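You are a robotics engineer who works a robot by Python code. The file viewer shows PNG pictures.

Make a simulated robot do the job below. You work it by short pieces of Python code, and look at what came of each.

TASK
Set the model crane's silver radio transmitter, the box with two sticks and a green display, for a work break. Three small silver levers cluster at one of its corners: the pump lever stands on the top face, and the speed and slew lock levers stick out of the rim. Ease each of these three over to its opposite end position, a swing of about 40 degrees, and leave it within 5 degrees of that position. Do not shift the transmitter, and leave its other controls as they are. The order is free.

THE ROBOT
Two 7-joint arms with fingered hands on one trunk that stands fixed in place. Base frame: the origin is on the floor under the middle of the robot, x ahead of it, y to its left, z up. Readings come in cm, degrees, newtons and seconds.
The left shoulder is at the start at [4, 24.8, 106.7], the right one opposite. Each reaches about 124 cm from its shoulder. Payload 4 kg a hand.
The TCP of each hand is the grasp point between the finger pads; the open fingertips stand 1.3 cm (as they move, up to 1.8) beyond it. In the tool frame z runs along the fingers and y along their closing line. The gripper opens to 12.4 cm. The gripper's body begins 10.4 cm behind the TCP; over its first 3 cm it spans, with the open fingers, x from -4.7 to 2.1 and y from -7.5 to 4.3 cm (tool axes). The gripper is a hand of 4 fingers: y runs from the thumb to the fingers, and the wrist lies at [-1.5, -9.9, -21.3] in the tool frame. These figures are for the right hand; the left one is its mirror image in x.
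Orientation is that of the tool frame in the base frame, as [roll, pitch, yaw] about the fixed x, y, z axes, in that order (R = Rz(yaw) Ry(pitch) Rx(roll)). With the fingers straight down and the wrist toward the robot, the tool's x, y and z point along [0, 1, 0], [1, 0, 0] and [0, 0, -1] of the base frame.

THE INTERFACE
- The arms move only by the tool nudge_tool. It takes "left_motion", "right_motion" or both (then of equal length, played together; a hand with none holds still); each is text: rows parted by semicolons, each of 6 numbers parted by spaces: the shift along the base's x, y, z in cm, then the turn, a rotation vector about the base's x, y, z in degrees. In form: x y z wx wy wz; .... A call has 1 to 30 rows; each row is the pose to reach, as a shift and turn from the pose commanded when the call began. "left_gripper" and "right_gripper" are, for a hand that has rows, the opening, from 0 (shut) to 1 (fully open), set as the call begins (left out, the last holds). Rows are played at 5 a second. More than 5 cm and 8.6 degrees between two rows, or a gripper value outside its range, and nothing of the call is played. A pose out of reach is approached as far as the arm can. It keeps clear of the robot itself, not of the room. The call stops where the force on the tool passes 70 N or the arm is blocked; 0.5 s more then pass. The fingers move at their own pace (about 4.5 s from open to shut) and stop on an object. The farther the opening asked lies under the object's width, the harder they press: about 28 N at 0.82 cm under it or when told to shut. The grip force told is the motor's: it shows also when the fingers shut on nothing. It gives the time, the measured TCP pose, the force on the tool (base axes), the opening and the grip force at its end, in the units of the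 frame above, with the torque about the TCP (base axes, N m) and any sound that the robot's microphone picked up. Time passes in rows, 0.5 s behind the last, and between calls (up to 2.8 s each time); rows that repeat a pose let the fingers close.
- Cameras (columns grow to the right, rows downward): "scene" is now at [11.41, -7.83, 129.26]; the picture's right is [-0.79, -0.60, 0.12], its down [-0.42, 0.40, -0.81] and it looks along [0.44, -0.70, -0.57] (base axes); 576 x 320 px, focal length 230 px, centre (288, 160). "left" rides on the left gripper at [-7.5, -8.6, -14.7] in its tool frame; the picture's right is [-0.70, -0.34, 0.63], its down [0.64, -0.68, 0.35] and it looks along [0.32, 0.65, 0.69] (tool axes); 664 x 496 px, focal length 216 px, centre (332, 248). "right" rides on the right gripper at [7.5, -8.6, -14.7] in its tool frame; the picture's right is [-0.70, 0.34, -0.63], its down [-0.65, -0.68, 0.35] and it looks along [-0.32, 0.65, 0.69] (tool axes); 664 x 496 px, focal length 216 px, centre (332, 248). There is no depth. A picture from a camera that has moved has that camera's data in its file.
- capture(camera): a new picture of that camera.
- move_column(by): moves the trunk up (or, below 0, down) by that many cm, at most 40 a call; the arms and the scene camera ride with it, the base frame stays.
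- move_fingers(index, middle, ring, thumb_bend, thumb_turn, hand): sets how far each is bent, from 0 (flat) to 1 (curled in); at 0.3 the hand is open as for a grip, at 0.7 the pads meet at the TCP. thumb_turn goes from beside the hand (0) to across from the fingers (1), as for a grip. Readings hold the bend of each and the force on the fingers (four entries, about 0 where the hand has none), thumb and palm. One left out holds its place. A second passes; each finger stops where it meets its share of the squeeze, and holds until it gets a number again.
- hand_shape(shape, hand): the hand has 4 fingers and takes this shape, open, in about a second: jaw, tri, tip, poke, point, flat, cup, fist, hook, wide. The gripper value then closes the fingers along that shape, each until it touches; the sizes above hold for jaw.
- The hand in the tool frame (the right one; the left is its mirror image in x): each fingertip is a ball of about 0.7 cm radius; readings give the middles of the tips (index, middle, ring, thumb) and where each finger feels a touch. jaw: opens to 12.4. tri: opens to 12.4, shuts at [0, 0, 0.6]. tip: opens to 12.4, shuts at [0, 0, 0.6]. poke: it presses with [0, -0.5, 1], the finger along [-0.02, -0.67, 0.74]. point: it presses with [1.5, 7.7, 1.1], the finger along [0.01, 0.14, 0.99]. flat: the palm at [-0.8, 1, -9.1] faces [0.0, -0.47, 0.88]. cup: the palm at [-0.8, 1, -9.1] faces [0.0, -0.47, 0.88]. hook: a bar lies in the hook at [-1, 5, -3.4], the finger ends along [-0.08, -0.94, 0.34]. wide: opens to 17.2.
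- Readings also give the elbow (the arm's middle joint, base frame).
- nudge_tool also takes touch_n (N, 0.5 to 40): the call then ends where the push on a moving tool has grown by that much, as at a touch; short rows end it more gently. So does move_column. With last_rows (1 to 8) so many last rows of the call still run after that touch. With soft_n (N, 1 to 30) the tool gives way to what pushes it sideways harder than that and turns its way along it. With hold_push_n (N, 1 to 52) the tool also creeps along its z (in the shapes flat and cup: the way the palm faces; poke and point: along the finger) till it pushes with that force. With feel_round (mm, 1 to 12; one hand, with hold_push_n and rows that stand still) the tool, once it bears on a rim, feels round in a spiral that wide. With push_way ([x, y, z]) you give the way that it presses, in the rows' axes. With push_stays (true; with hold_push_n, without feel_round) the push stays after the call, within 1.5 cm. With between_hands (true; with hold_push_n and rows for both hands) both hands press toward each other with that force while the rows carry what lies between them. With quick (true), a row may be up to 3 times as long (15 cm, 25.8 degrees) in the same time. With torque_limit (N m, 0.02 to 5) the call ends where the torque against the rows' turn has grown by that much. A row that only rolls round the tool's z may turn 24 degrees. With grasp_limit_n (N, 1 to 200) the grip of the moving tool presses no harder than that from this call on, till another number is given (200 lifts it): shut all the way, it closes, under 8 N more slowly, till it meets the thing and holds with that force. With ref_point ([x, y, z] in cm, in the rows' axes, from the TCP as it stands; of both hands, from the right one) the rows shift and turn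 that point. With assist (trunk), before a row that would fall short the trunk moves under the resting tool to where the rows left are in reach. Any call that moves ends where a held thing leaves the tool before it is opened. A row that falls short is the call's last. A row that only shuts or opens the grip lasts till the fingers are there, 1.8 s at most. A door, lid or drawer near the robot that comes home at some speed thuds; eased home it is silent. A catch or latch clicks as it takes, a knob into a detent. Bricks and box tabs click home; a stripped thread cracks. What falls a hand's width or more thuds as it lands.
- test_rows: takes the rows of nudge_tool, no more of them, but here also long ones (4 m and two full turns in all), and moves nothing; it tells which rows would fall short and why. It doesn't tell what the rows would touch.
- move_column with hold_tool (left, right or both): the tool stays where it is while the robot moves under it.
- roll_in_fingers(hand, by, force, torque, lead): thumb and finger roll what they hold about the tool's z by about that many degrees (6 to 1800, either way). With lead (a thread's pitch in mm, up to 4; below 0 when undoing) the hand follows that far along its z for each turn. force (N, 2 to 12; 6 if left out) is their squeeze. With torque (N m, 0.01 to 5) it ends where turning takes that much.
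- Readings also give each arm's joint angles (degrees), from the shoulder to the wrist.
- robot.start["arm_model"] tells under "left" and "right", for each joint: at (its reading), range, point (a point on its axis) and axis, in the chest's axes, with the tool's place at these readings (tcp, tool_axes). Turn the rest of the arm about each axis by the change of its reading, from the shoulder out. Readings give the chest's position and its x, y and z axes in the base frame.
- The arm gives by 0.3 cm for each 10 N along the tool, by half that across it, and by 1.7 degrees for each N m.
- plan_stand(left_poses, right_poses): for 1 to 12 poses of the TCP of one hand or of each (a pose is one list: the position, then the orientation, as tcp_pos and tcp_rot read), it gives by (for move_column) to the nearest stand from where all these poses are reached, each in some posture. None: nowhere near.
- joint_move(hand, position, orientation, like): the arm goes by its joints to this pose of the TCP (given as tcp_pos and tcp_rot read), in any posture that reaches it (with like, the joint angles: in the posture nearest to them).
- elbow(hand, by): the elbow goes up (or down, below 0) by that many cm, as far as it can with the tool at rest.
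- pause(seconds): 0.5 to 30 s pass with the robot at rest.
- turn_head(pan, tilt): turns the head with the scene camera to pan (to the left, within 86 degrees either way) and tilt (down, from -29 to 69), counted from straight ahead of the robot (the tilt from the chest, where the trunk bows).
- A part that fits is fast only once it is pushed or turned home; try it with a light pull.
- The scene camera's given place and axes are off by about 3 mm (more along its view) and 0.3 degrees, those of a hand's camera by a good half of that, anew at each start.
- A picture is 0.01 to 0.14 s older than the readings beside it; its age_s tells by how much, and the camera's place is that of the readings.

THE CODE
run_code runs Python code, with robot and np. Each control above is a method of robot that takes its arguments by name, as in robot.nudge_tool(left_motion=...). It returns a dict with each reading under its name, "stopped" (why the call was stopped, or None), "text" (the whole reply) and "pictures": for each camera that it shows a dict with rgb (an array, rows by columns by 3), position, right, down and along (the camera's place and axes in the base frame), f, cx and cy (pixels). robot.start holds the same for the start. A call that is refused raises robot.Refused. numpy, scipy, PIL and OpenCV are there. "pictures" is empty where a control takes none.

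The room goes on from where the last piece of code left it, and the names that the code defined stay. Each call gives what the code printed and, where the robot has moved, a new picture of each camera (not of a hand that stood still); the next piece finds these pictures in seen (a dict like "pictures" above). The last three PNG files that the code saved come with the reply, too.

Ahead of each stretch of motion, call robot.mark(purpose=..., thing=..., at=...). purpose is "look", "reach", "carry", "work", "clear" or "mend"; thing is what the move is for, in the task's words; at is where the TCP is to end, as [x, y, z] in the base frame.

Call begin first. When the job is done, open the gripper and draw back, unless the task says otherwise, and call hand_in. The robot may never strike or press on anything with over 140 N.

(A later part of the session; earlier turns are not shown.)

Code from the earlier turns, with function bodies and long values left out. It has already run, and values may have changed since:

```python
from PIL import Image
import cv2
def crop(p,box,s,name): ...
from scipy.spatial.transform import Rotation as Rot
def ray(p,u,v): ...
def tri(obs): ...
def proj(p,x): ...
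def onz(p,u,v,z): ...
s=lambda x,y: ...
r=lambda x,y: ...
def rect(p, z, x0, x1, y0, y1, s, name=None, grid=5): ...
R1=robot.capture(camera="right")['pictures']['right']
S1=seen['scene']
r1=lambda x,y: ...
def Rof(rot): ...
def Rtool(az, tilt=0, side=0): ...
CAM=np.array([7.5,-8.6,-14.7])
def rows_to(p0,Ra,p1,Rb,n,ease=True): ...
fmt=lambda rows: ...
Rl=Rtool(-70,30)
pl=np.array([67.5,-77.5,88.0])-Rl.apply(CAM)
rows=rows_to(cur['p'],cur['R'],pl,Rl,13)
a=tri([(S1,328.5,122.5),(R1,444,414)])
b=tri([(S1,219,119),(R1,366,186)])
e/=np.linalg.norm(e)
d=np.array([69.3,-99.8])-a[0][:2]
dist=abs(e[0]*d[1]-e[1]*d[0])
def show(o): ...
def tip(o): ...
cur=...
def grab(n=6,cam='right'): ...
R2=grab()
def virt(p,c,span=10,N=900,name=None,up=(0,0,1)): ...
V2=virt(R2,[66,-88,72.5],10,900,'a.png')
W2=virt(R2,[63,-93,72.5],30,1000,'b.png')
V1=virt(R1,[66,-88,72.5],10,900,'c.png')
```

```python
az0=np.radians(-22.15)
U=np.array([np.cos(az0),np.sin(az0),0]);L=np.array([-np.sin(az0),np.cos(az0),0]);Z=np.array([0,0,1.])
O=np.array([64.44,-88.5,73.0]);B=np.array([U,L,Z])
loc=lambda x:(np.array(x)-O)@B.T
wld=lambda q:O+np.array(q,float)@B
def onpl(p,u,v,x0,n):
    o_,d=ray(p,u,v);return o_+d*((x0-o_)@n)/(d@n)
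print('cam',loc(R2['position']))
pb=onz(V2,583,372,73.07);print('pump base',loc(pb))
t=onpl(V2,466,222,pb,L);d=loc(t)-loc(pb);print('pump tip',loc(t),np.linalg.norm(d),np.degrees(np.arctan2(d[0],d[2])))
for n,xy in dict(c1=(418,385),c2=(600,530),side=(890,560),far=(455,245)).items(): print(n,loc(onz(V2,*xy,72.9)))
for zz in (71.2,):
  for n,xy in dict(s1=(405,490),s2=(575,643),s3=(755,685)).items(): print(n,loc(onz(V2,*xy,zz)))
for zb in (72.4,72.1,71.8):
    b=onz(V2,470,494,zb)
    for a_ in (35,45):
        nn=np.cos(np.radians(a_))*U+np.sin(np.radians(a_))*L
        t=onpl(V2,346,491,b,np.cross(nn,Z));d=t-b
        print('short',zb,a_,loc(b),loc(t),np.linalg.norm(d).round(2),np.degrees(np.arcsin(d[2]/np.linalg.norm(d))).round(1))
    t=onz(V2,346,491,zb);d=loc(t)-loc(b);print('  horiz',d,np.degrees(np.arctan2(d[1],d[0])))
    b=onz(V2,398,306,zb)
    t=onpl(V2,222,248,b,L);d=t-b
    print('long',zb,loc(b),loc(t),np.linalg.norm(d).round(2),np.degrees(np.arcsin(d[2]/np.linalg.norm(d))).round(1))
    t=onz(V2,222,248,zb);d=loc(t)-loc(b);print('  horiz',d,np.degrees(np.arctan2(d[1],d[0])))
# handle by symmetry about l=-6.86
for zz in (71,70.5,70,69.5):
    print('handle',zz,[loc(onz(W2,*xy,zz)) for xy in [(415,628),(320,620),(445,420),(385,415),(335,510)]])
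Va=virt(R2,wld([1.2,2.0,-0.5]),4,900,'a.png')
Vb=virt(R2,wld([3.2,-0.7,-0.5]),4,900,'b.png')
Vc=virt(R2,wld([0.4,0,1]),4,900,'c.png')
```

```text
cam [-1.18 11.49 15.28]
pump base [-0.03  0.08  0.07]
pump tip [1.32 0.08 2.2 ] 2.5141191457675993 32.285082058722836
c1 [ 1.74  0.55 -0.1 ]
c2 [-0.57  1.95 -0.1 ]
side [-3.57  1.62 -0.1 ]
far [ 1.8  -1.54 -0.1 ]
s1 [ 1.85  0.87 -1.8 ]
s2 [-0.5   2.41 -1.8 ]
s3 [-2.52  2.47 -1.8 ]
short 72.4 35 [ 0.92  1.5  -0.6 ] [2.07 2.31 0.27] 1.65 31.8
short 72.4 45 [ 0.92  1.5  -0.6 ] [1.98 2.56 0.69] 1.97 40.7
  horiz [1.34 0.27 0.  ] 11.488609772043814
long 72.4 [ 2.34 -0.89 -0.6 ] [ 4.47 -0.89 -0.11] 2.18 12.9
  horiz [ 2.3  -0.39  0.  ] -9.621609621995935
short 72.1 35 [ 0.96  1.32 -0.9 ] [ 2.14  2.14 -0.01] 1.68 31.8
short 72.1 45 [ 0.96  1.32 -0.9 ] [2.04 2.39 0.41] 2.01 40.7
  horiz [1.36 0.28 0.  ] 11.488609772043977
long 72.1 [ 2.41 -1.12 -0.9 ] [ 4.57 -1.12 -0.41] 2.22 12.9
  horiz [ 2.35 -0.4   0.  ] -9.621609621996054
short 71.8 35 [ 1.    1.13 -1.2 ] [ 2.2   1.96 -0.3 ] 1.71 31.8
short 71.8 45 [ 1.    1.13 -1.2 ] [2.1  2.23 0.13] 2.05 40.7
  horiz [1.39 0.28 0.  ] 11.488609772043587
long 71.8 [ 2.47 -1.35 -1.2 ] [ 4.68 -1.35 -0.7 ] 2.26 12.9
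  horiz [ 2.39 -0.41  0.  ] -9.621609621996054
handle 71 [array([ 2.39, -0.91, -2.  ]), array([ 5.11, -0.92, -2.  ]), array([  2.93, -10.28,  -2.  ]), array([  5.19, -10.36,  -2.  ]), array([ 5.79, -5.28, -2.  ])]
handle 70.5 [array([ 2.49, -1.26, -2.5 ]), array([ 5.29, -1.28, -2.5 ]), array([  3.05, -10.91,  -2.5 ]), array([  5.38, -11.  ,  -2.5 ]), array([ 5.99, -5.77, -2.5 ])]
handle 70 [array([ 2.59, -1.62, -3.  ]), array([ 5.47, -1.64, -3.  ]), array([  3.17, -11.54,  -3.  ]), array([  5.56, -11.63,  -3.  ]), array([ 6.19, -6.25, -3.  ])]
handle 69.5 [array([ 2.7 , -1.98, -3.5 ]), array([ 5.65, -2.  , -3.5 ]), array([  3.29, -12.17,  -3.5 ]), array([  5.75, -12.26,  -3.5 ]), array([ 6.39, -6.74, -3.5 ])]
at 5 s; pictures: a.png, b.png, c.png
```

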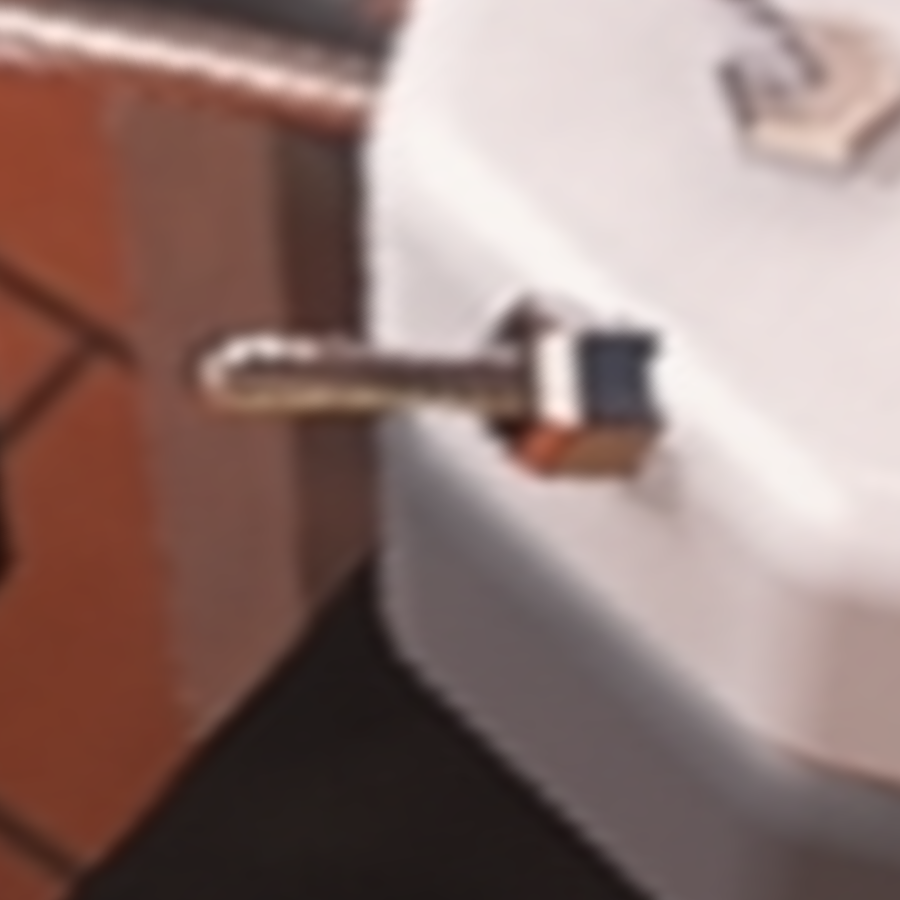

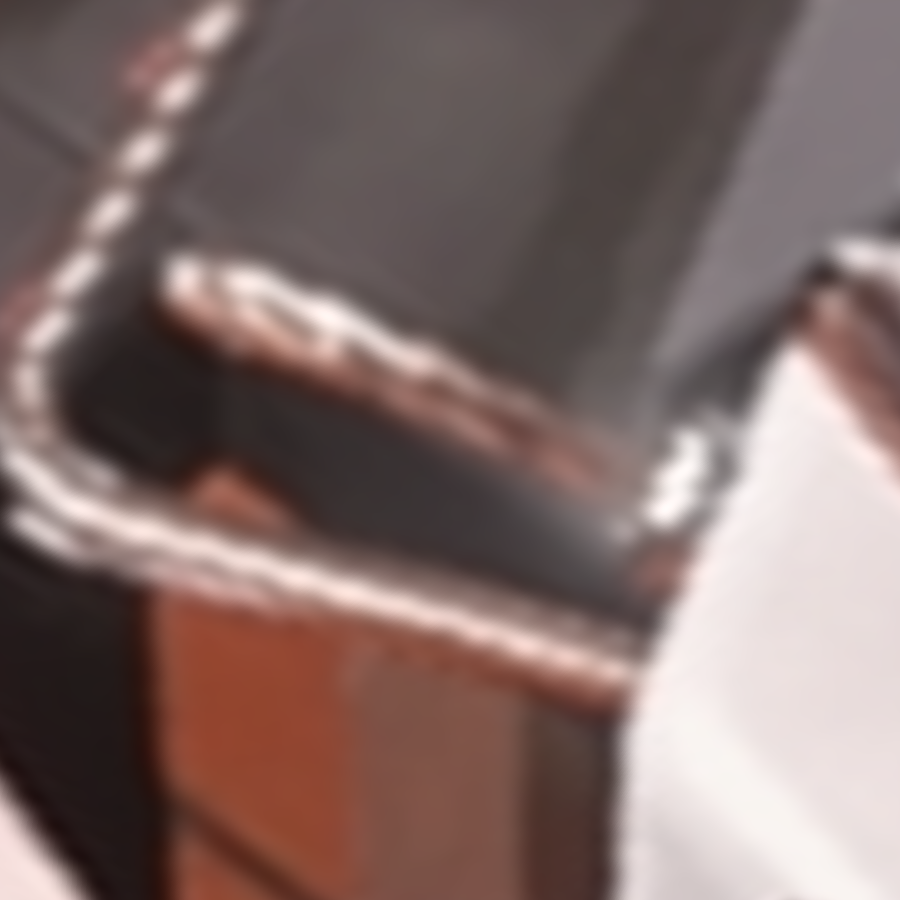

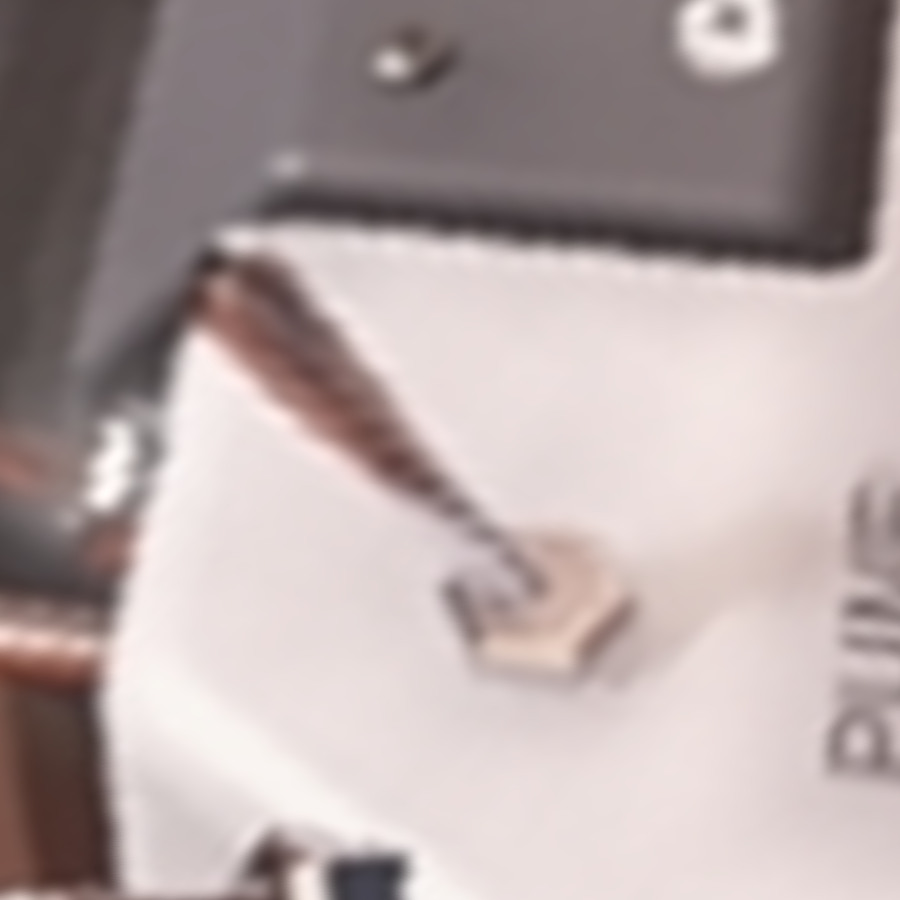

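```python
print('outrigger',tri([(W2,160,335),(S1,287.5,126.3)]))
robot.mark(purpose="reach",thing="pump lever",at=list(map(float,cur['p'])))
o=robot.move_fingers(thumb_bend=0.1,thumb_turn=0.0,hand="right")
show(o)
TIP=np.array([1.51,7.55,0.48])
Rw=Rtool(-112,30)
pw=wld([3.6,0,3.2])-Rw.apply(TIP)
print(pw,loc(pw+Rw.apply(CAM)))
print(robot.test_rows(right_motion=fmt(rows_to(cur['p'],cur['R'],pw,Rw,10)))['text'])
```

```text
outrigger (array([ 71.74, -98.94,  75.54]), [0.59, 0.59])
t 6.7 stopped None
  tcp_pos [65.44, -93.75, 79.75]
  tcp_rot [149.9, 0.3, 20.0]
  force [0.4, 0.6, -0.3]
  wrist_torque [0.01, -0.02, 0.04]
  bend [0.25, 1.0, 1.0, 0.41, 0.56]
  finger forces [0.0, 0.0, 0.0, 0.0, 0.0, 0.0]
  fingertips [[1.51, 7.55, 0.48], [-0.93, -1.07, -7.03], [-2.39, -1.3, -7.62], [7.15, -2.03, -0.76]]
  joint angles [34.6, 85.0, -35.6, 92.2, 16.1, -72.9, 92.9]
  elbow [9.88, -76.06, 102.07]
  left_mean force [0.05, -0.15, 0.01]
  right_mean force [-0.01, -0.19, 0.07]
  index tip [ 69.19 -99.59  83.11]
[ 68.91 -83.01  72.84] [ 9.53 21.59  8.27]
every row is in reach
right fingertips at the last pose, as now bent (base frame): [[67.7, -89.7, 76.5], [69.7, -78.4, 78.6], [68.5, -77.4, 79.1], [76.4, -83.5, 72.8]]
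at 7 s; pictures: scene, right
```

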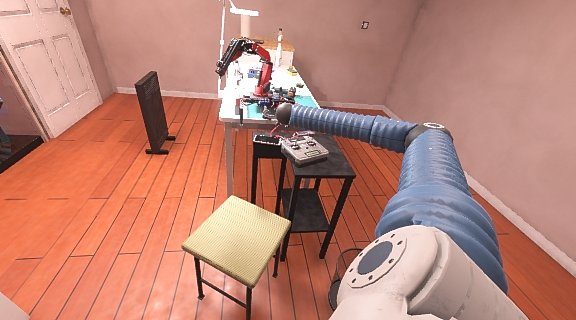

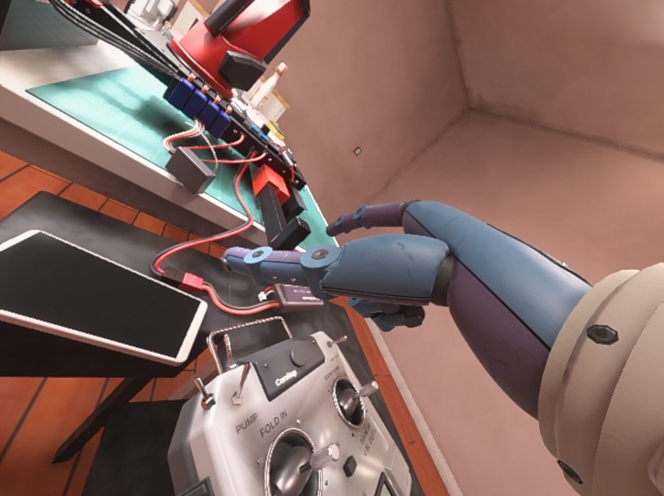

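```python
o=robot.capture(camera="right");print(o['text'])
R3=o['pictures']['right'];crop(R3,(130,100,530,400),2.5,'a.png')
S3=robot.capture(camera="scene")['pictures']['scene'];crop(S3,(240,90,340,170),10,'b.png')
crop(S1,(240,90,340,170),10,'c.png')
for zz in (73,74,75,76):print(onz(W2,168,368,zz),onz(S1,282.5,131,zz))
```

```text
taken
[  72.48 -102.32   73.  ] [ 72.42 -95.65  73.  ]
[  72.17 -100.69   74.  ] [ 71.34 -94.09  74.  ]
[ 71.85 -99.06  75.  ] [ 70.26 -92.53  75.  ]
[ 71.54 -97.43  76.  ] [ 69.17 -90.97  76.  ]
at 7 s; pictures: a.png, b.png, c.png
```

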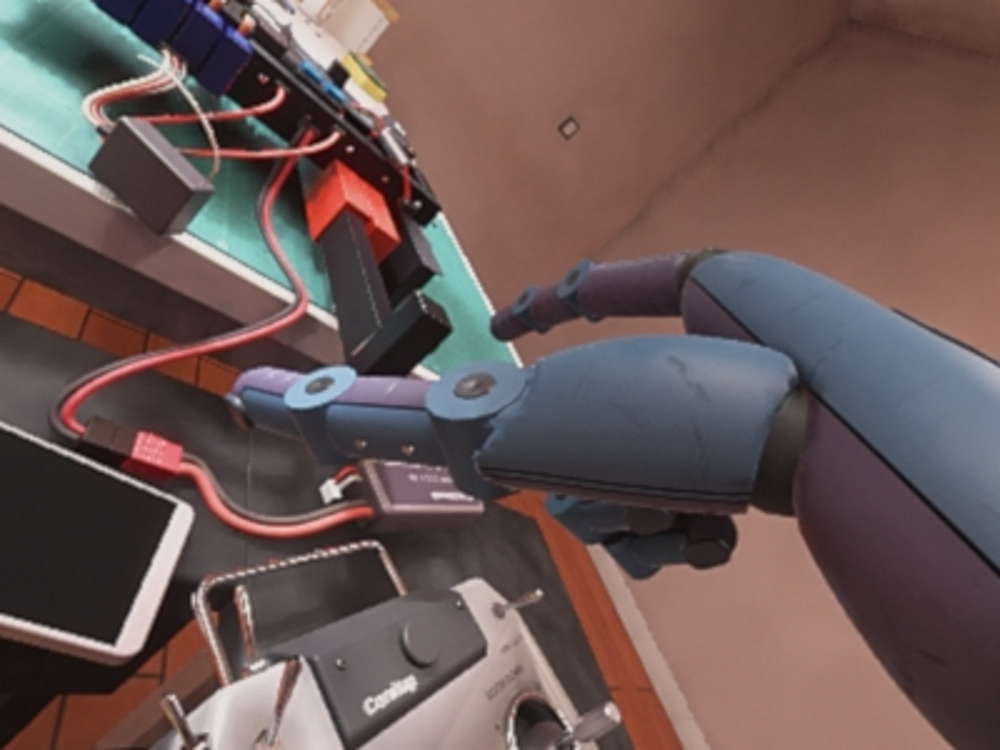

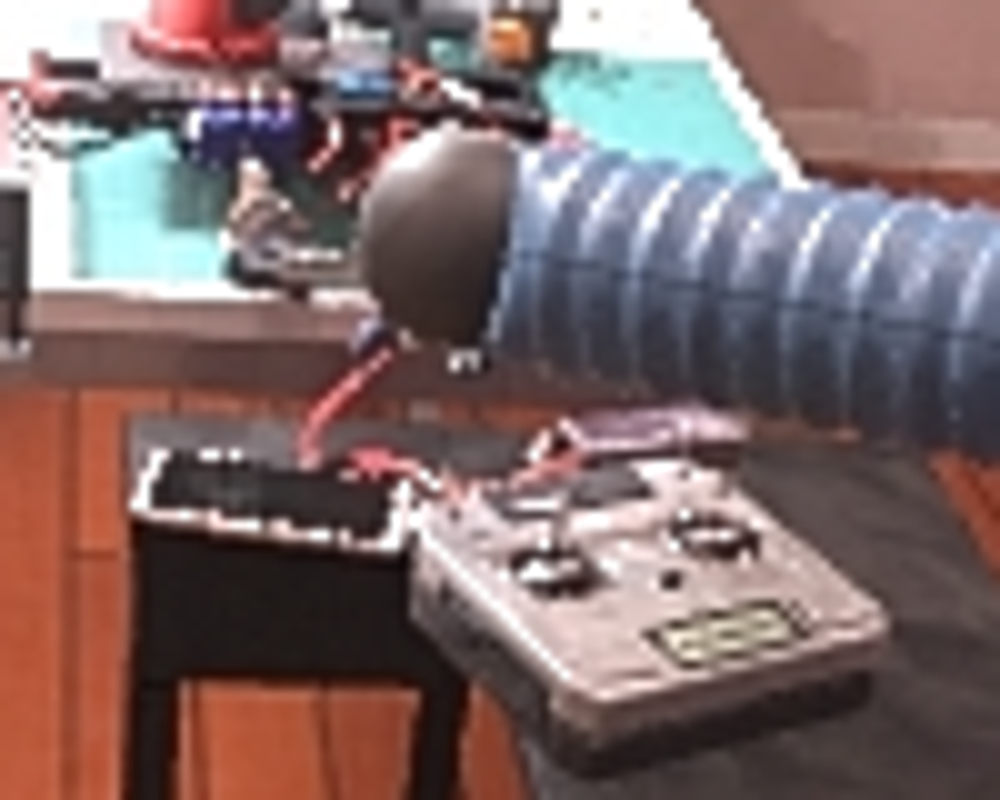

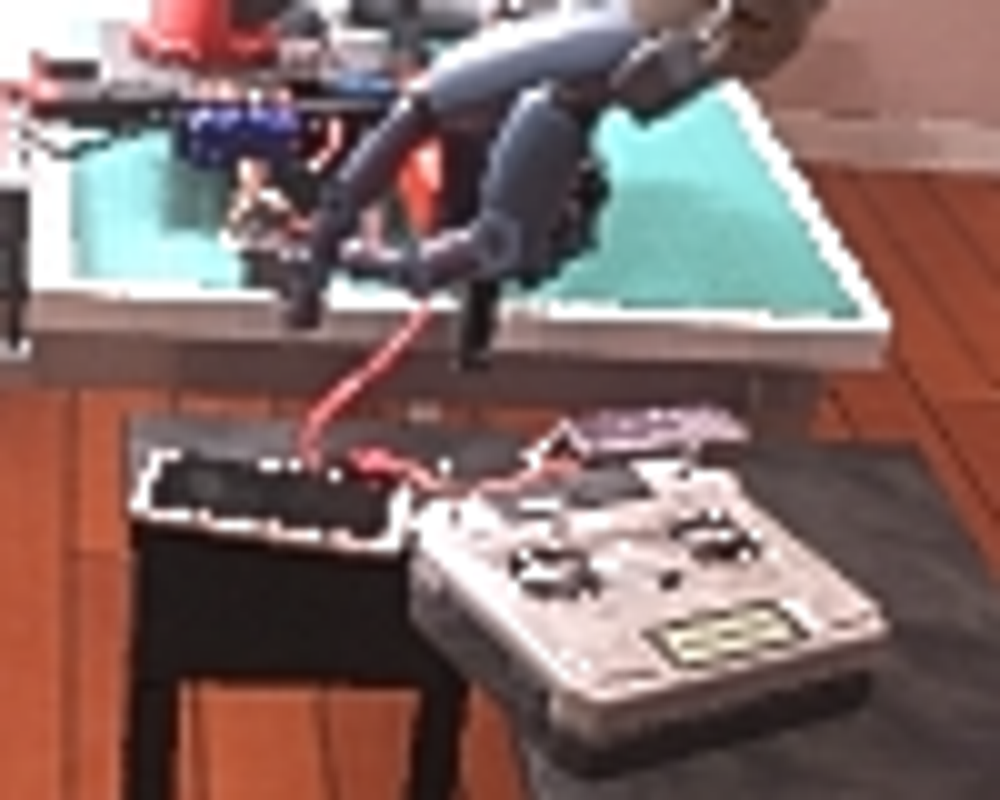

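```python
def seg(a,b,n=8): return np.linspace(np.array(a,float),np.array(b,float),n)
def handpts(thumb):
    pts=[seg(TIP,[1.4,6.6,-4.5]),seg([1.4,6.6,-4.5],[1.3,4.5,-8.5])]
    for x in (-0.5,-2.2,-3.8):
        pts+=[seg([x,4,-8.5],[x,2.5,-3]),seg([x,2.5,-3],[x,-0.8,-3.6]),seg([x,-0.8,-3.6],[x,-1.4,-7.3]),seg([x,-1.4,-7.3],[x,-4,-12])]
    pts+=[seg([1.5,-2.5,-9.5],thumb)]
    return np.vstack(pts)
OBS=dict(stickL=seg([58.15,-88.25,73],[58.15,-88.25,76.5]),stickR=seg([54.7,-97,73],[54.7,-97,76.5]),red=seg([59.3,-101.2,73],[59,-100.8,75.6]),
  pump=seg(wld([0,0,0]),wld([1.3,0,2.2])),outr=seg([72,-99,74.5],[72,-99,81]),phone=np.vstack([seg([70,-90,68],[81,-83.6,68]),seg([74,-95,68],[85,-89,68])]))
def clear(p0,Ra,rows,thumb):
    H=handpts(thumb);res={k:99 for k in OBS}
    for r_ in rows:
        W=p0+r_[:3]+(Rot.from_rotvec(r_[3:],degrees=True)*Ra).apply(H)
        for k,v in OBS.items(): res[k]=min(res[k],round(float(np.linalg.norm(W[:,None]-v[None],axis=2).min()),1))
    return res
def tiprows(p0,Ra,tips,Rs):
    return [np.r_[t-Rr.apply(TIP)-p0,(Rr*Ra.inv()).as_rotvec(degrees=True)] for t,Rr in zip(tips,Rs)]
t0=cur['p']+cur['R'].apply(TIP);t1=wld([3.6,0,3.0]);n=11
ts=[0.4*t+0.6*(3*t*t-2*t**3) for t in np.arange(1,n+1)/n]
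tips=[np.r_[(t0+(t1-t0)*t)[:2],t0[2]+(t1[2]-t0[2])*t**2.2] for t in ts]
Rs=[Rtool(-70-42*t,30) for t in ts]
rows=tiprows(cur['p'],cur['R'],tips,Rs)
c=clear(cur['p'],cur['R'],rows,[7.15,-2,-0.8]);print(c,clear(cur['p'],cur['R'],rows,[10,2,-5]))
def play(rows,**kw):
    global cur
    o=robot.nudge_tool(right_motion=fmt(rows),**kw)
    if o['stopped'] is None:
        cur=dict(p=cur['p']+rows[-1][:3],R=Rot.from_rotvec(rows[-1][3:],degrees=True)*cur['R'])
    else:
        cur=dict(p=np.array(o['right_tcp_pos']),R=cur['R']);print(o['text'][:400])
    show(o);print('  tip local',loc(tip(o)),'cmd',loc(cur['p']+cur['R'].apply(TIP)))
    return o
if min(c.values())>2.2:
    robot.mark(purpose="reach",thing="pump lever",at=list(map(float,cur['p']+rows[-1][:3])))
    o=play(rows)
    R4=grab();V4=virt(R4,wld([2,0,0.5]),10,900,'a.png')
```

```text
{'stickL': 6.8, 'stickR': 10.0, 'red': 10.2, 'pump': 2.4, 'outr': 3.4, 'phone': 4.9} {'stickL': 6.8, 'stickR': 10.0, 'red': 10.2, 'pump': 2.4, 'outr': 3.4, 'phone': 8.3}
t 9.9 stopped None
  tcp_pos [68.76, -82.89, 72.99]
  tcp_rot [149.8, -0.2, -22.1]
  force [0.2, 0.3, 0.3]
  wrist_torque [-0.01, -0.01, -0.01]
  bend [0.25, 1.0, 1.0, 0.36, 0.0]
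  finger forces [0.0, 0.0, 0.1, 0.0, 0.1, 0.0]
  fingertips [[1.51, 7.55, 0.48], [-0.93, -1.07, -7.03], [-2.39, -1.3, -7.62], [12.83, -2.65, -9.5]]
  joint angles [72.6, 64.8, -74.7, 77.4, 22.9, -115.8, 115.5]
  elbow [27.41, -70.05, 96.39]
  right joints allow a turn about the tool's z of [0.0, -280.0]
  index tip [ 67.6  -89.72  76.38]
  tip local [3.39 0.06 3.38] cmd [ 3.6 -0.   3. ]
pos spread [0. 0. 0.] noise 4.120826907786532
at 10 s; pictures: scene, right, a.png
```

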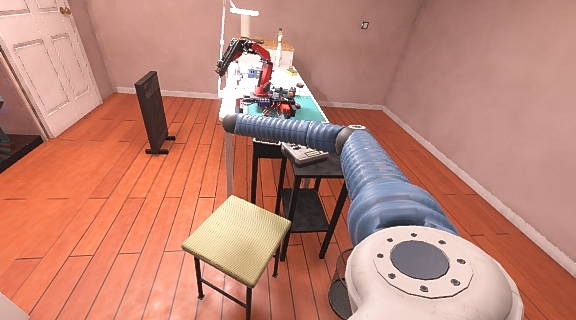

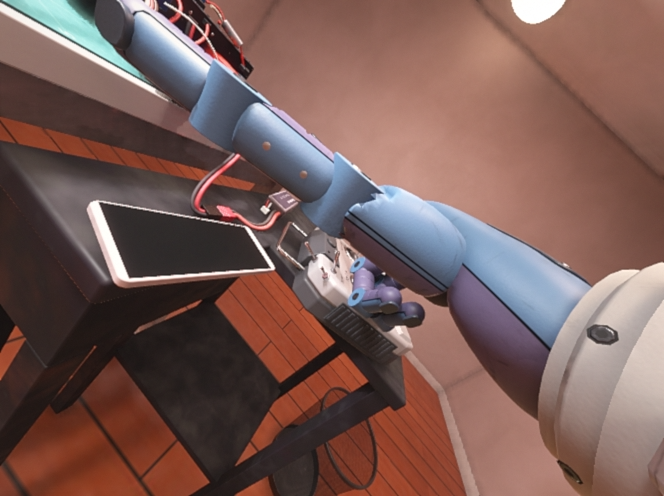

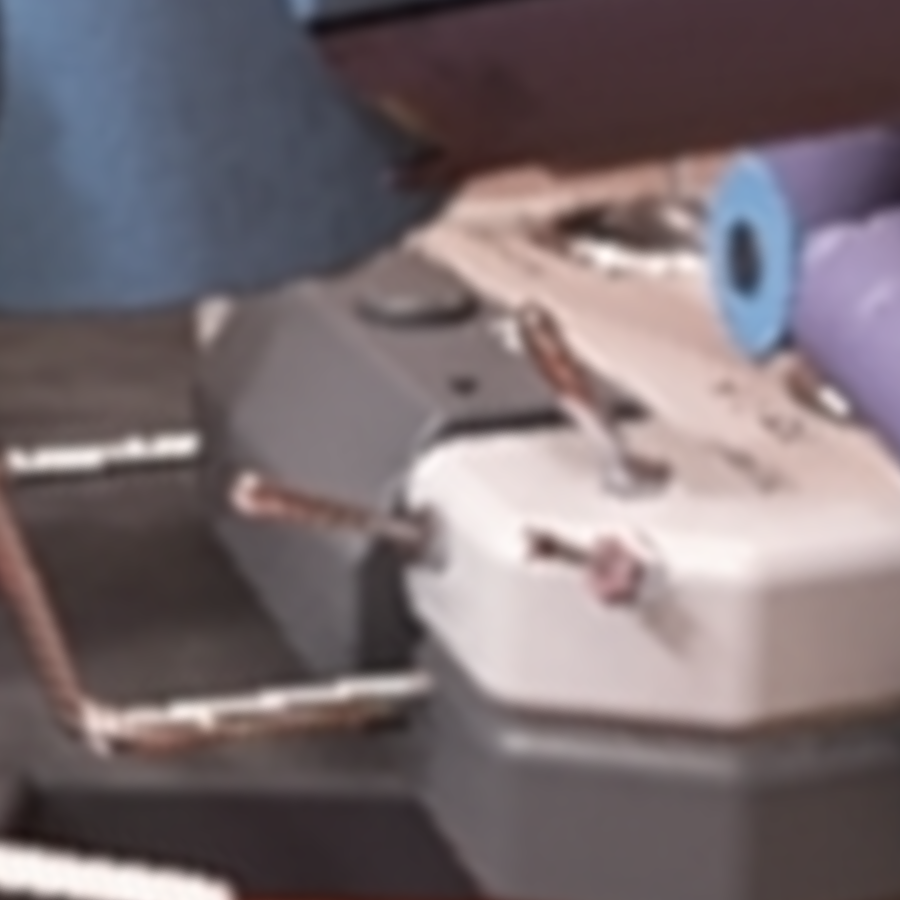

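```python
pairs=dict(pumpbase=((583,372),(636,472)),pumptip=((466,222),(533,322)),screw=((545,138),(463,385)),
 longtip=((222,248),(250,493)),longbase=((398,306),(415,533)),shorttip=((346,491),(537,543)),shortbase=((470,494),(605,567)),
 seam2=((575,643),(750,722)),knob=(None,(418,298)))
for k,(a,b) in pairs.items():
    ob=[(V2,*a) if a else (W2,504,428),(V4,*b)]
    x,e=tri(ob);print(k,loc(x),e,proj(V4,x)-b)
def ang(a,b):
    d=loc(b)-loc(a);n=np.linalg.norm(d);return d,round(n,2),'az',round(np.degrees(np.arctan2(d[1],d[0])),1),'el',round(np.degrees(np.arcsin(d[2]/n)),1)
T=lambda k:tri([(V2,*pairs[k][0]),(V4,*pairs[k][1])])[0]
for n in ('pump','long','short'):print(n,ang(T(n+'base'),T(n+'tip')))
Vd=virt(R4,wld([1.2,2.0,-0.5]),4,900,'a.png')
Ve=virt(R4,wld([3.2,-0.7,-0.5]),4,900,'b.png')
Vf=virt(R4,wld([0.4,0,1]),4,900,'c.png')
```

```text
pumpbase [-0.1   0.18  0.11] [0.09, 0.09] [-6.75 -3.74]
pumptip [1.21 0.07 2.02] [0.17, 0.17] [-12.75  -8.43]
screw [ 0.94 -2.91  0.37] [0.12, 0.12] [-8.27 -5.49]
longtip [ 4.26 -0.57  0.14] [0.13, 0.13] [-9.32 -6.68]
longbase [ 2.25 -0.85 -0.69] [0.13, 0.13] [-9.28 -5.97]
shorttip [1.98 2.42 0.33] [0.09, 0.09] [-7.95 -4.65]
shortbase [ 0.86  1.67 -0.39] [0.05, 0.05] [-3.73 -2.02]
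seam2 [-0.56  2.32 -2.12] [0.1, 0.1] [-8.78 -4.18]
knob [ 0.32 -6.71  0.51] [0.16, 0.16] [-9.26 -6.7 ]
pump (array([ 1.31, -0.1 ,  1.91]), np.float64(2.32), 'az', np.float64(-4.6), 'el', np.float64(55.5))
long (array([2.  , 0.27, 0.83]), np.float64(2.18), 'az', np.float64(7.8), 'el', np.float64(22.3))
short (array([1.12, 0.75, 0.72]), np.float64(1.53), 'az', np.float64(33.6), 'el', np.float64(28.2))
at 10 s; pictures: a.png, b.png, c.png
```

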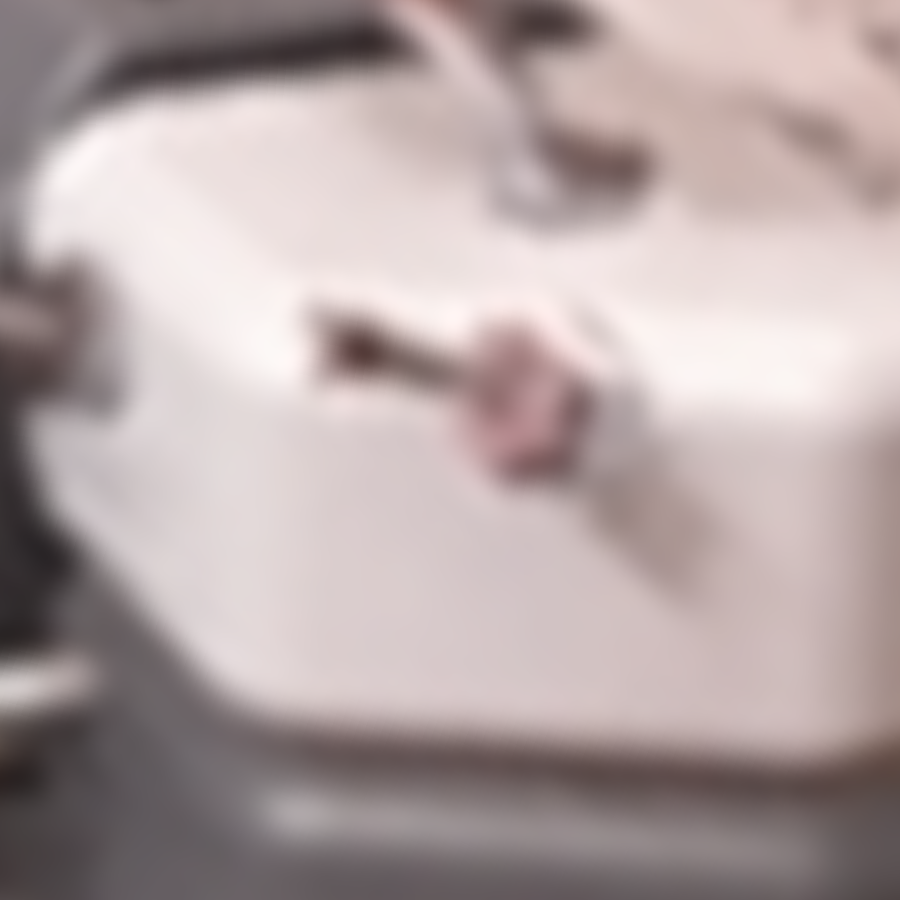

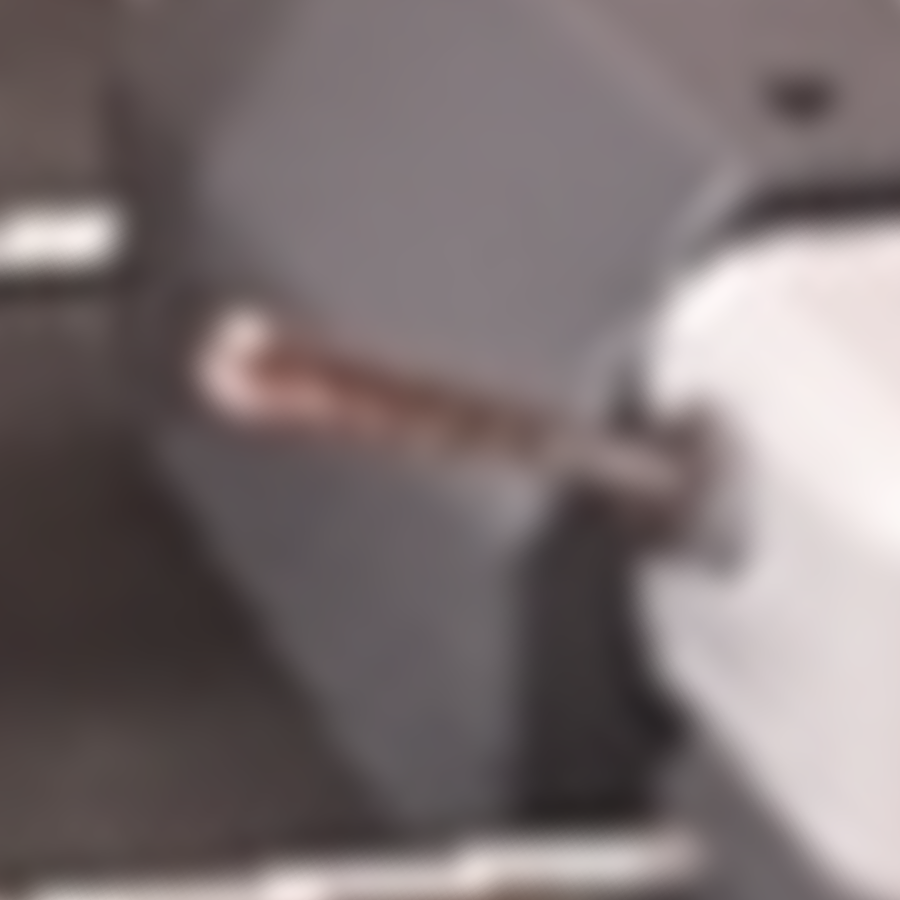

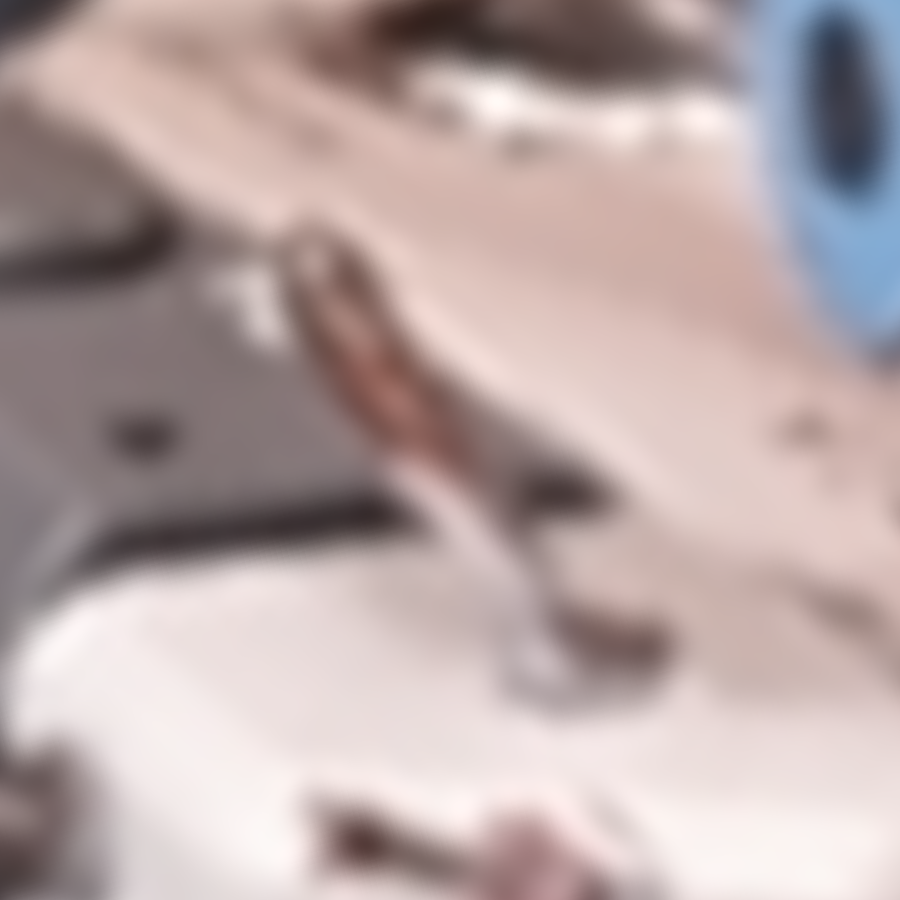

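```python
def tipcmd(): return cur['p']+cur['R'].apply(TIP)
off=np.array([-0.17,0.15,0.25])  # measured minus commanded, local
t0=loc(tipcmd());t1=np.array([2.75,-0.1,1.45])-off;n=6
ts=[0.4*t+0.6*(3*t*t-2*t**3) for t in np.arange(1,n+1)/n]
rows=tiprows(cur['p'],cur['R'],[wld(t0+(t1-t0)*t) for t in ts],[Rtool(-112+13*min(1,t*1.25),30) for t in ts])
robot.mark(purpose="reach",thing="pump lever",at=list(map(float,cur['p']+rows[-1][:3])))
o=play(rows,touch_n=4)
def look(o,name='a.png',c=(2,0,0.5),span=10):
    p=grab();v=virt(p,wld(c),span,900);im=v['rgb'].copy()
    t=tip(o);q=proj(v,t);rr=v['f']*0.7/((t-v['position'])@v['along'])
    cv2.circle(im,(int(q[0]),int(q[1])),int(rr),(0,255,0),1)
    for k in pairs:
        if k!='knob':
            q=proj(v,T(k));cv2.circle(im,(int(q[0]),int(q[1])),3,(255,255,0),-1)
    Image.fromarray(im).save(name);return p,v
R5,V5=look(o)
```

```text
t 11.6 stopped None
  tcp_pos [66.57, -82.57, 71.11]
  tcp_rot [150.1, -0.1, -9.0]
  force [0.8, 0.1, 0.0]
  wrist_torque [-0.01, -0.01, -0.01]
  bend [0.25, 1.0, 1.0, 0.36, 0.0]
  finger forces [0.0, 0.0, 0.0, 0.0, 0.0, 0.0]
  fingertips [[1.51, 7.55, 0.48], [-0.93, -1.07, -7.03], [-2.39, -1.3, -7.62], [12.83, -2.65, -9.5]]
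  joint angles [69.0, 71.1, -75.6, 87.7, 20.6, -106.7, 114.0]
  elbow [22.2, -72.93, 97.75]
  right joints allow a turn about the tool's z of [20.0, -280.0]
  index tip [ 66.99 -89.51  74.46]
  tip local [2.75 0.03 1.46] cmd [ 2.92 -0.25  1.2 ]
pos spread [0. 0. 0.] noise 4.112814373343069
at 12 s; pictures: scene, right, a.png
```

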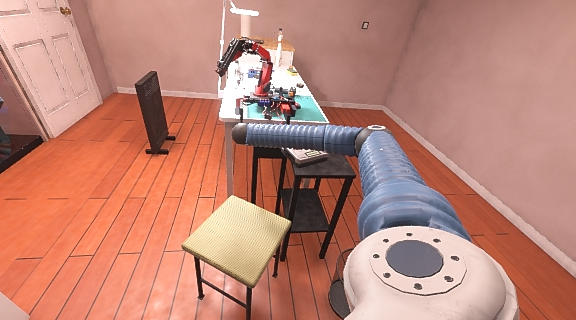

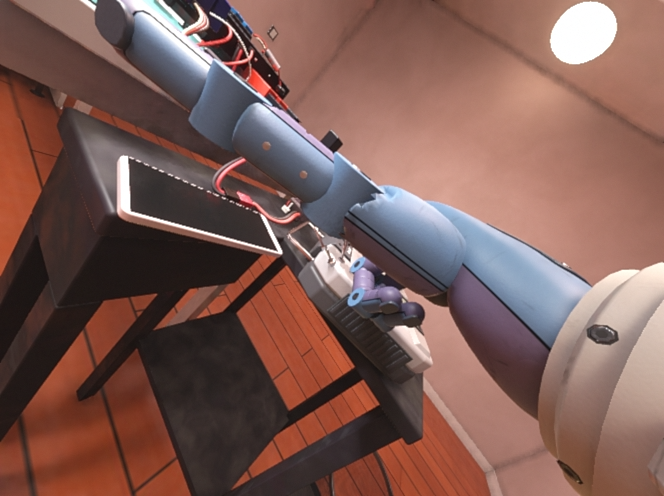

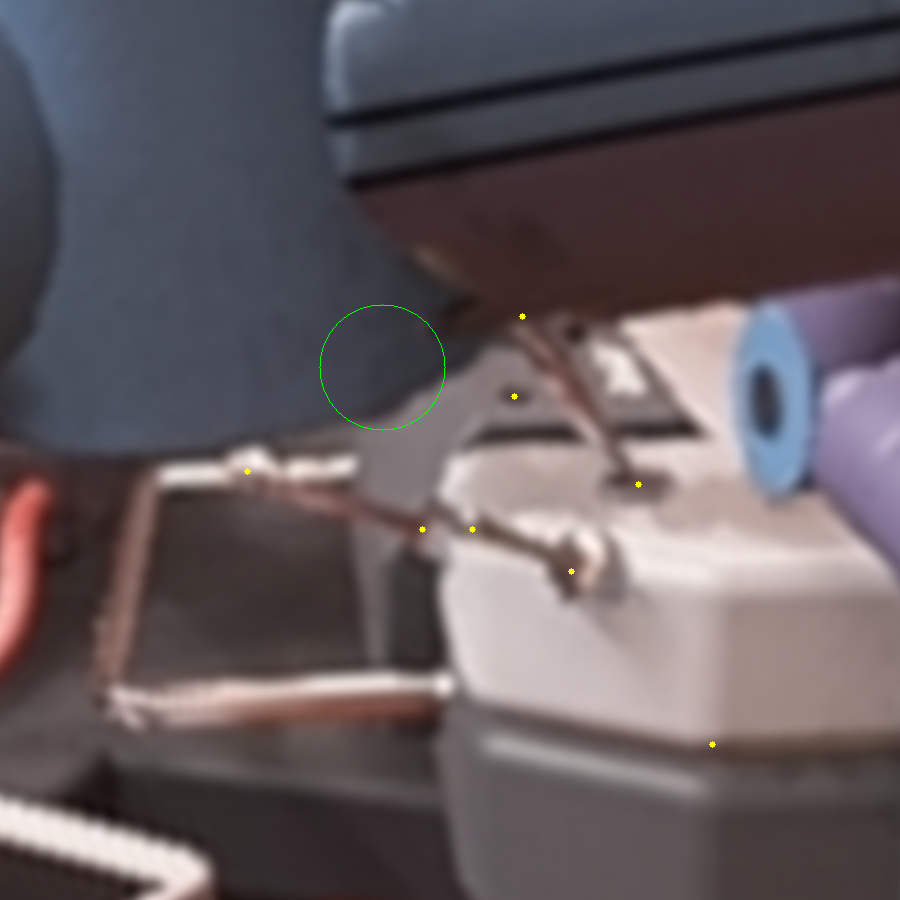

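```python
off=loc(tip(o))-loc(tipcmd())
def path(pts,steps):
    # pts: wanted measured fingertip places (local); steps: cm per row for each leg
    a=loc(tipcmd())+off;out=[]
    for b,st in zip(pts,steps):
        b=np.array(b,float);n=max(1,int(np.ceil(np.linalg.norm(b-a)/st)))
        out+=[a+(b-a)*i/n for i in range(1,n+1)];a=b
    return tiprows(cur['p'],cur['R'],[wld(q-off) for q in out],[cur['R']]*len(out))
rows=path([(2.0,0.0,1.35),(1.5,0.0,1.5),(0.95,0.0,1.7)],[0.25,0.12,0.1])
robot.mark(purpose="work",thing="pump lever",at=list(map(float,cur['p']+rows[-1][:3])))
o=play(rows,touch_n=3)
R6,V6=look(o)
```

```text
t 14.9 stopped None
  tcp_pos [65.03, -82.13, 71.38]
  tcp_rot [150.1, -0.1, -9.0]
  force [-0.3, 0.0, -0.5]
  wrist_torque [0.01, 0.03, 0.0]
  bend [0.25, 1.0, 1.0, 0.36, 0.0]
  finger forces [0.0, 0.0, 0.0, 0.1, 0.1, 0.0]
  fingertips [[1.51, 7.55, 0.48], [-0.93, -1.07, -7.03], [-2.39, -1.3, -7.62], [12.83, -2.65, -9.5]]
  joint angles [68.0, 72.8, -75.1, 90.8, 21.1, -107.9, 115.0]
  elbow [20.56, -73.19, 98.04]
  right joints allow a turn about the tool's z of [50.0, -280.0]
  heard click
  index tip [ 65.45 -89.07  74.73]
  tip local [ 1.15 -0.14  1.73] cmd [ 1.12 -0.28  1.44]
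pos spread [0. 0. 0.] noise 2.6756550948263125
at 15 s; pictures: scene, right, a.png
```

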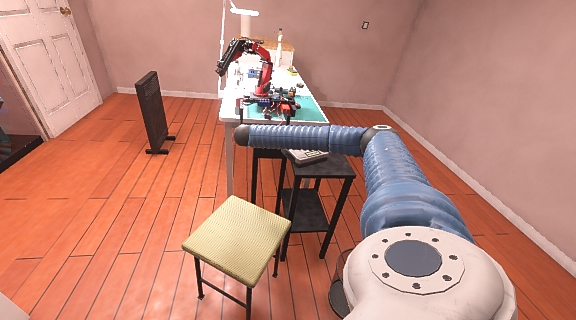

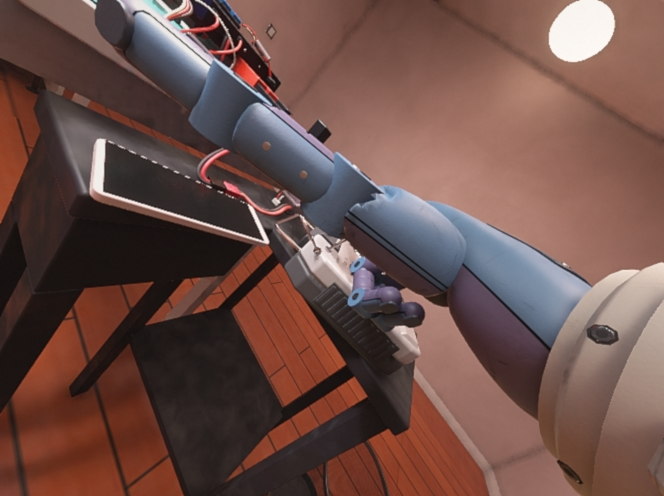

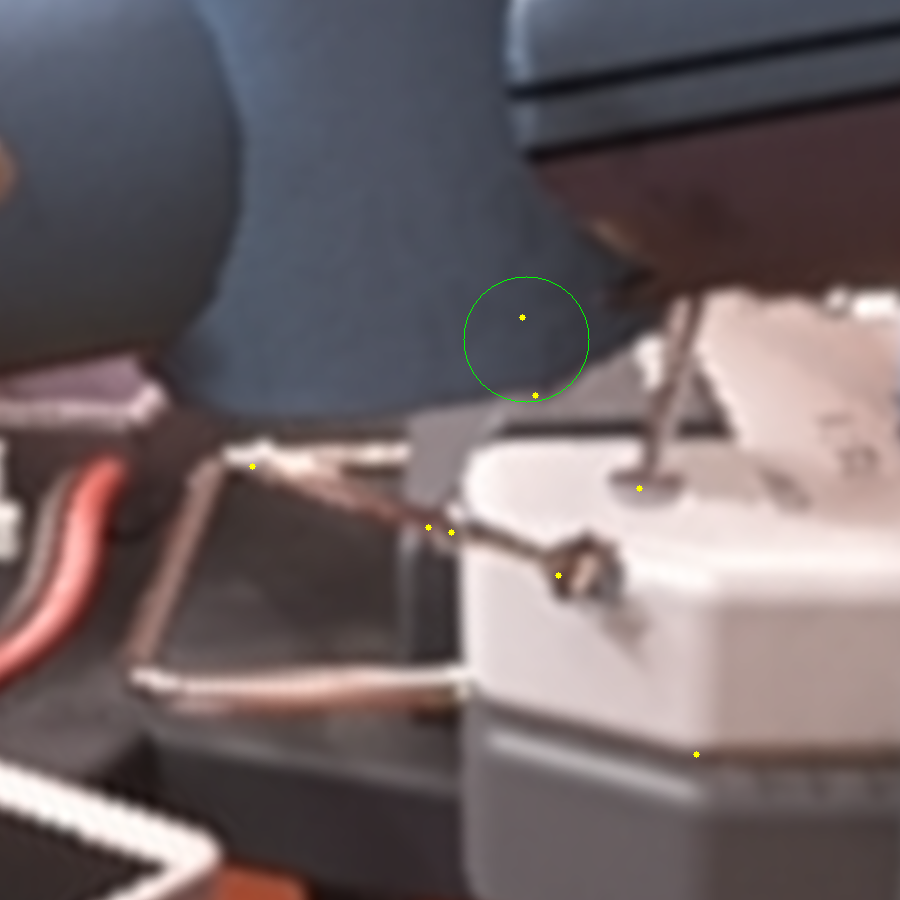

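```python
def tilt(v,a,b,x0,n,h=U):
    A=onpl(v,*a,x0,n);Bq=onpl(v,*b,x0,n);d=Bq-A
    return loc(A),loc(Bq),round(float(np.degrees(np.arctan2(d[2],d@h))),1)
print('before',tilt(V5,(632,476),(527,325),wld([0,0.1,0]),L))
print('after',tilt(V6,(648,478),(687,300),wld([0,0.1,0]),L))
print('long tip',[ (loc(x),e) for x,e in [tri([(V2,222,248),(V4,250,493),(V5,250,470),(V6,260,462)])]])
print('long base',[ (loc(x),e) for x,e in [tri([(V2,398,306),(V4,415,533),(V5,420,527),(V6,436,525)])]])
print('short tip',[ (loc(x),e) for x,e in [tri([(V2,346,491),(V4,537,543),(V5,472,525),(V6,461,527)])]])
print('handle',[ (loc(x),e) for x,e in [tri([(V2,175,335),(V4,100,725),(V5,118,703),(V6,148,685)])]])
# clearance of the other fingers at the end of the push
H=handpts([12.8,-2.65,-9.5])
for name,tp in dict(long=(4.0,-0.7,-0.1),short=(1.95,2.3,0.35)).items():
    W=loc(wld(tp)+cur['R'].apply(H-TIP))
    for k,v in dict(pump=seg([0,0.1,0],[-0.5,0.1,2.4]),short=seg([0.86,1.67,-0.39],[2,2.45,0.35]),side=seg([-0.5,2.4,0],[-12,2.4,0],20),stick=loc(OBS['stickL']),phone=loc(OBS['phone'])).items():
        print(name,k,np.linalg.norm(W[:16,None]-v[None],axis=2).min().round(1),np.linalg.norm(W[16:,None]-v[None],axis=2).min().round(1))
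```

```text
before (array([-0.03,  0.1 ,  0.18]), array([1.16, 0.1 , 1.92]), 55.5)
after (array([-0.2 ,  0.1 ,  0.21]), array([-0.57,  0.1 ,  2.22]), 100.4)
long tip [(array([ 4.23, -0.57,  0.16]), [0.14, 0.12, 0.0, 0.06])]
long base [(array([ 2.24, -0.84, -0.67]), [0.13, 0.13, 0.04, 0.07])]
short tip [(array([1.96, 2.43, 0.37]), [0.1, 0.1, 0.03, 0.08])]
handle [(array([ 5.79, -1.67, -3.05]), [0.09, 0.01, 0.12, 0.07])]
long pump 3.9 4.4
long short 2.7 2.7
long side 4.7 1.7
long stick 10.0 7.0
long phone 5.4 8.4
short pump 3.0 7.8
short short 0.2 6.4
short side 2.5 4.7
short stick 9.0 9.3
short phone 6.7 11.6
at 15 s; pictures: none, as the robot has not moved
```

```python
off=np.array([-0.08,0.2,0.27])
rows=path([(1.6,-0.2,1.75),(3.2,-0.62,1.7),(3.55,-0.67,1.3)],[0.35,0.55,0.3])
robot.mark(purpose="reach",thing="long lever on the rim (speed or slew lock)",at=list(map(float,cur['p']+rows[-1][:3])))
o=play(rows,touch_n=3)
e=loc(tip(o))-np.array([3.55,-0.67,1.3]);print('err',e)
if o['stopped'] is None and np.abs(e).max()<0.25:
    rows=path([(3.6,-0.66,0.85),(3.78,-0.63,0.4),(3.9,-0.62,-0.05)],[0.16,0.1,0.1])
    robot.mark(purpose="work",thing="long lever on the rim (speed or slew lock)",at=list(map(float,cur['p']+rows[-1][:3])))
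    o=play(rows,touch_n=3)
R7,V7=look(o)
```

```text
t 17.1 stopped None
  tcp_pos [67.16, -83.65, 70.94]
  tcp_rot [150.1, -0.1, -9.0]
  force [-0.5, -0.2, 0.1]
  wrist_torque [0.02, -0.02, -0.02]
  bend [0.25, 1.0, 1.0, 0.36, 0.0]
  finger forces [0.1, 0.1, 0.1, 0.1, 0.0, 0.1]
  fingertips [[1.51, 7.55, 0.48], [-0.93, -1.07, -7.03], [-2.39, -1.3, -7.62], [12.83, -2.65, -9.5]]
  joint angles [68.4, 70.7, -74.7, 86.2, 20.2, -105.7, 113.2]
  elbow [22.19, -72.62, 97.23]
  right joints allow a turn about the tool's z of [60.0, -280.0]
  index tip [ 67.58 -90.59  74.29]
  tip local [ 3.7  -0.75  1.29] cmd [ 3.63 -0.87  1.03]
err [ 0.15 -0.08 -0.01]
t 20.2 stopped None
  tcp_pos [67.4, -83.57, 69.48]
  tcp_rot [150.1, -0.1, -9.0]
  force [0.1, 0.1, 0.0]
  wrist_torque [0.04, -0.01, 0.01]
  bend [0.25, 1.0, 1.0, 0.36, 0.0]
  finger forces [0.1, 0.0, 0.0, 0.0, 0.0, 0.1]
  fingertips [[1.49, 7.76, 0.39], [-0.93, -1.07, -7.03], [-2.39, -1.3, -7.62], [12.83, -2.65, -9.5]]
  joint angles [68.9, 70.0, -76.6, 84.9, 20.6, -104.8, 114.4]
  elbow [22.79, -72.56, 97.03]
  right joints allow a turn about the tool's z of [60.0, -280.0]
  heard click
  index tip [ 67.78 -90.64  73.01]
  tip local [ 3.9  -0.72  0.01] cmd [ 3.98 -0.82 -0.32]
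pos spread [0. 0. 0.] noise 5.437454176059818
at 20 s; pictures: scene, right, a.png
```

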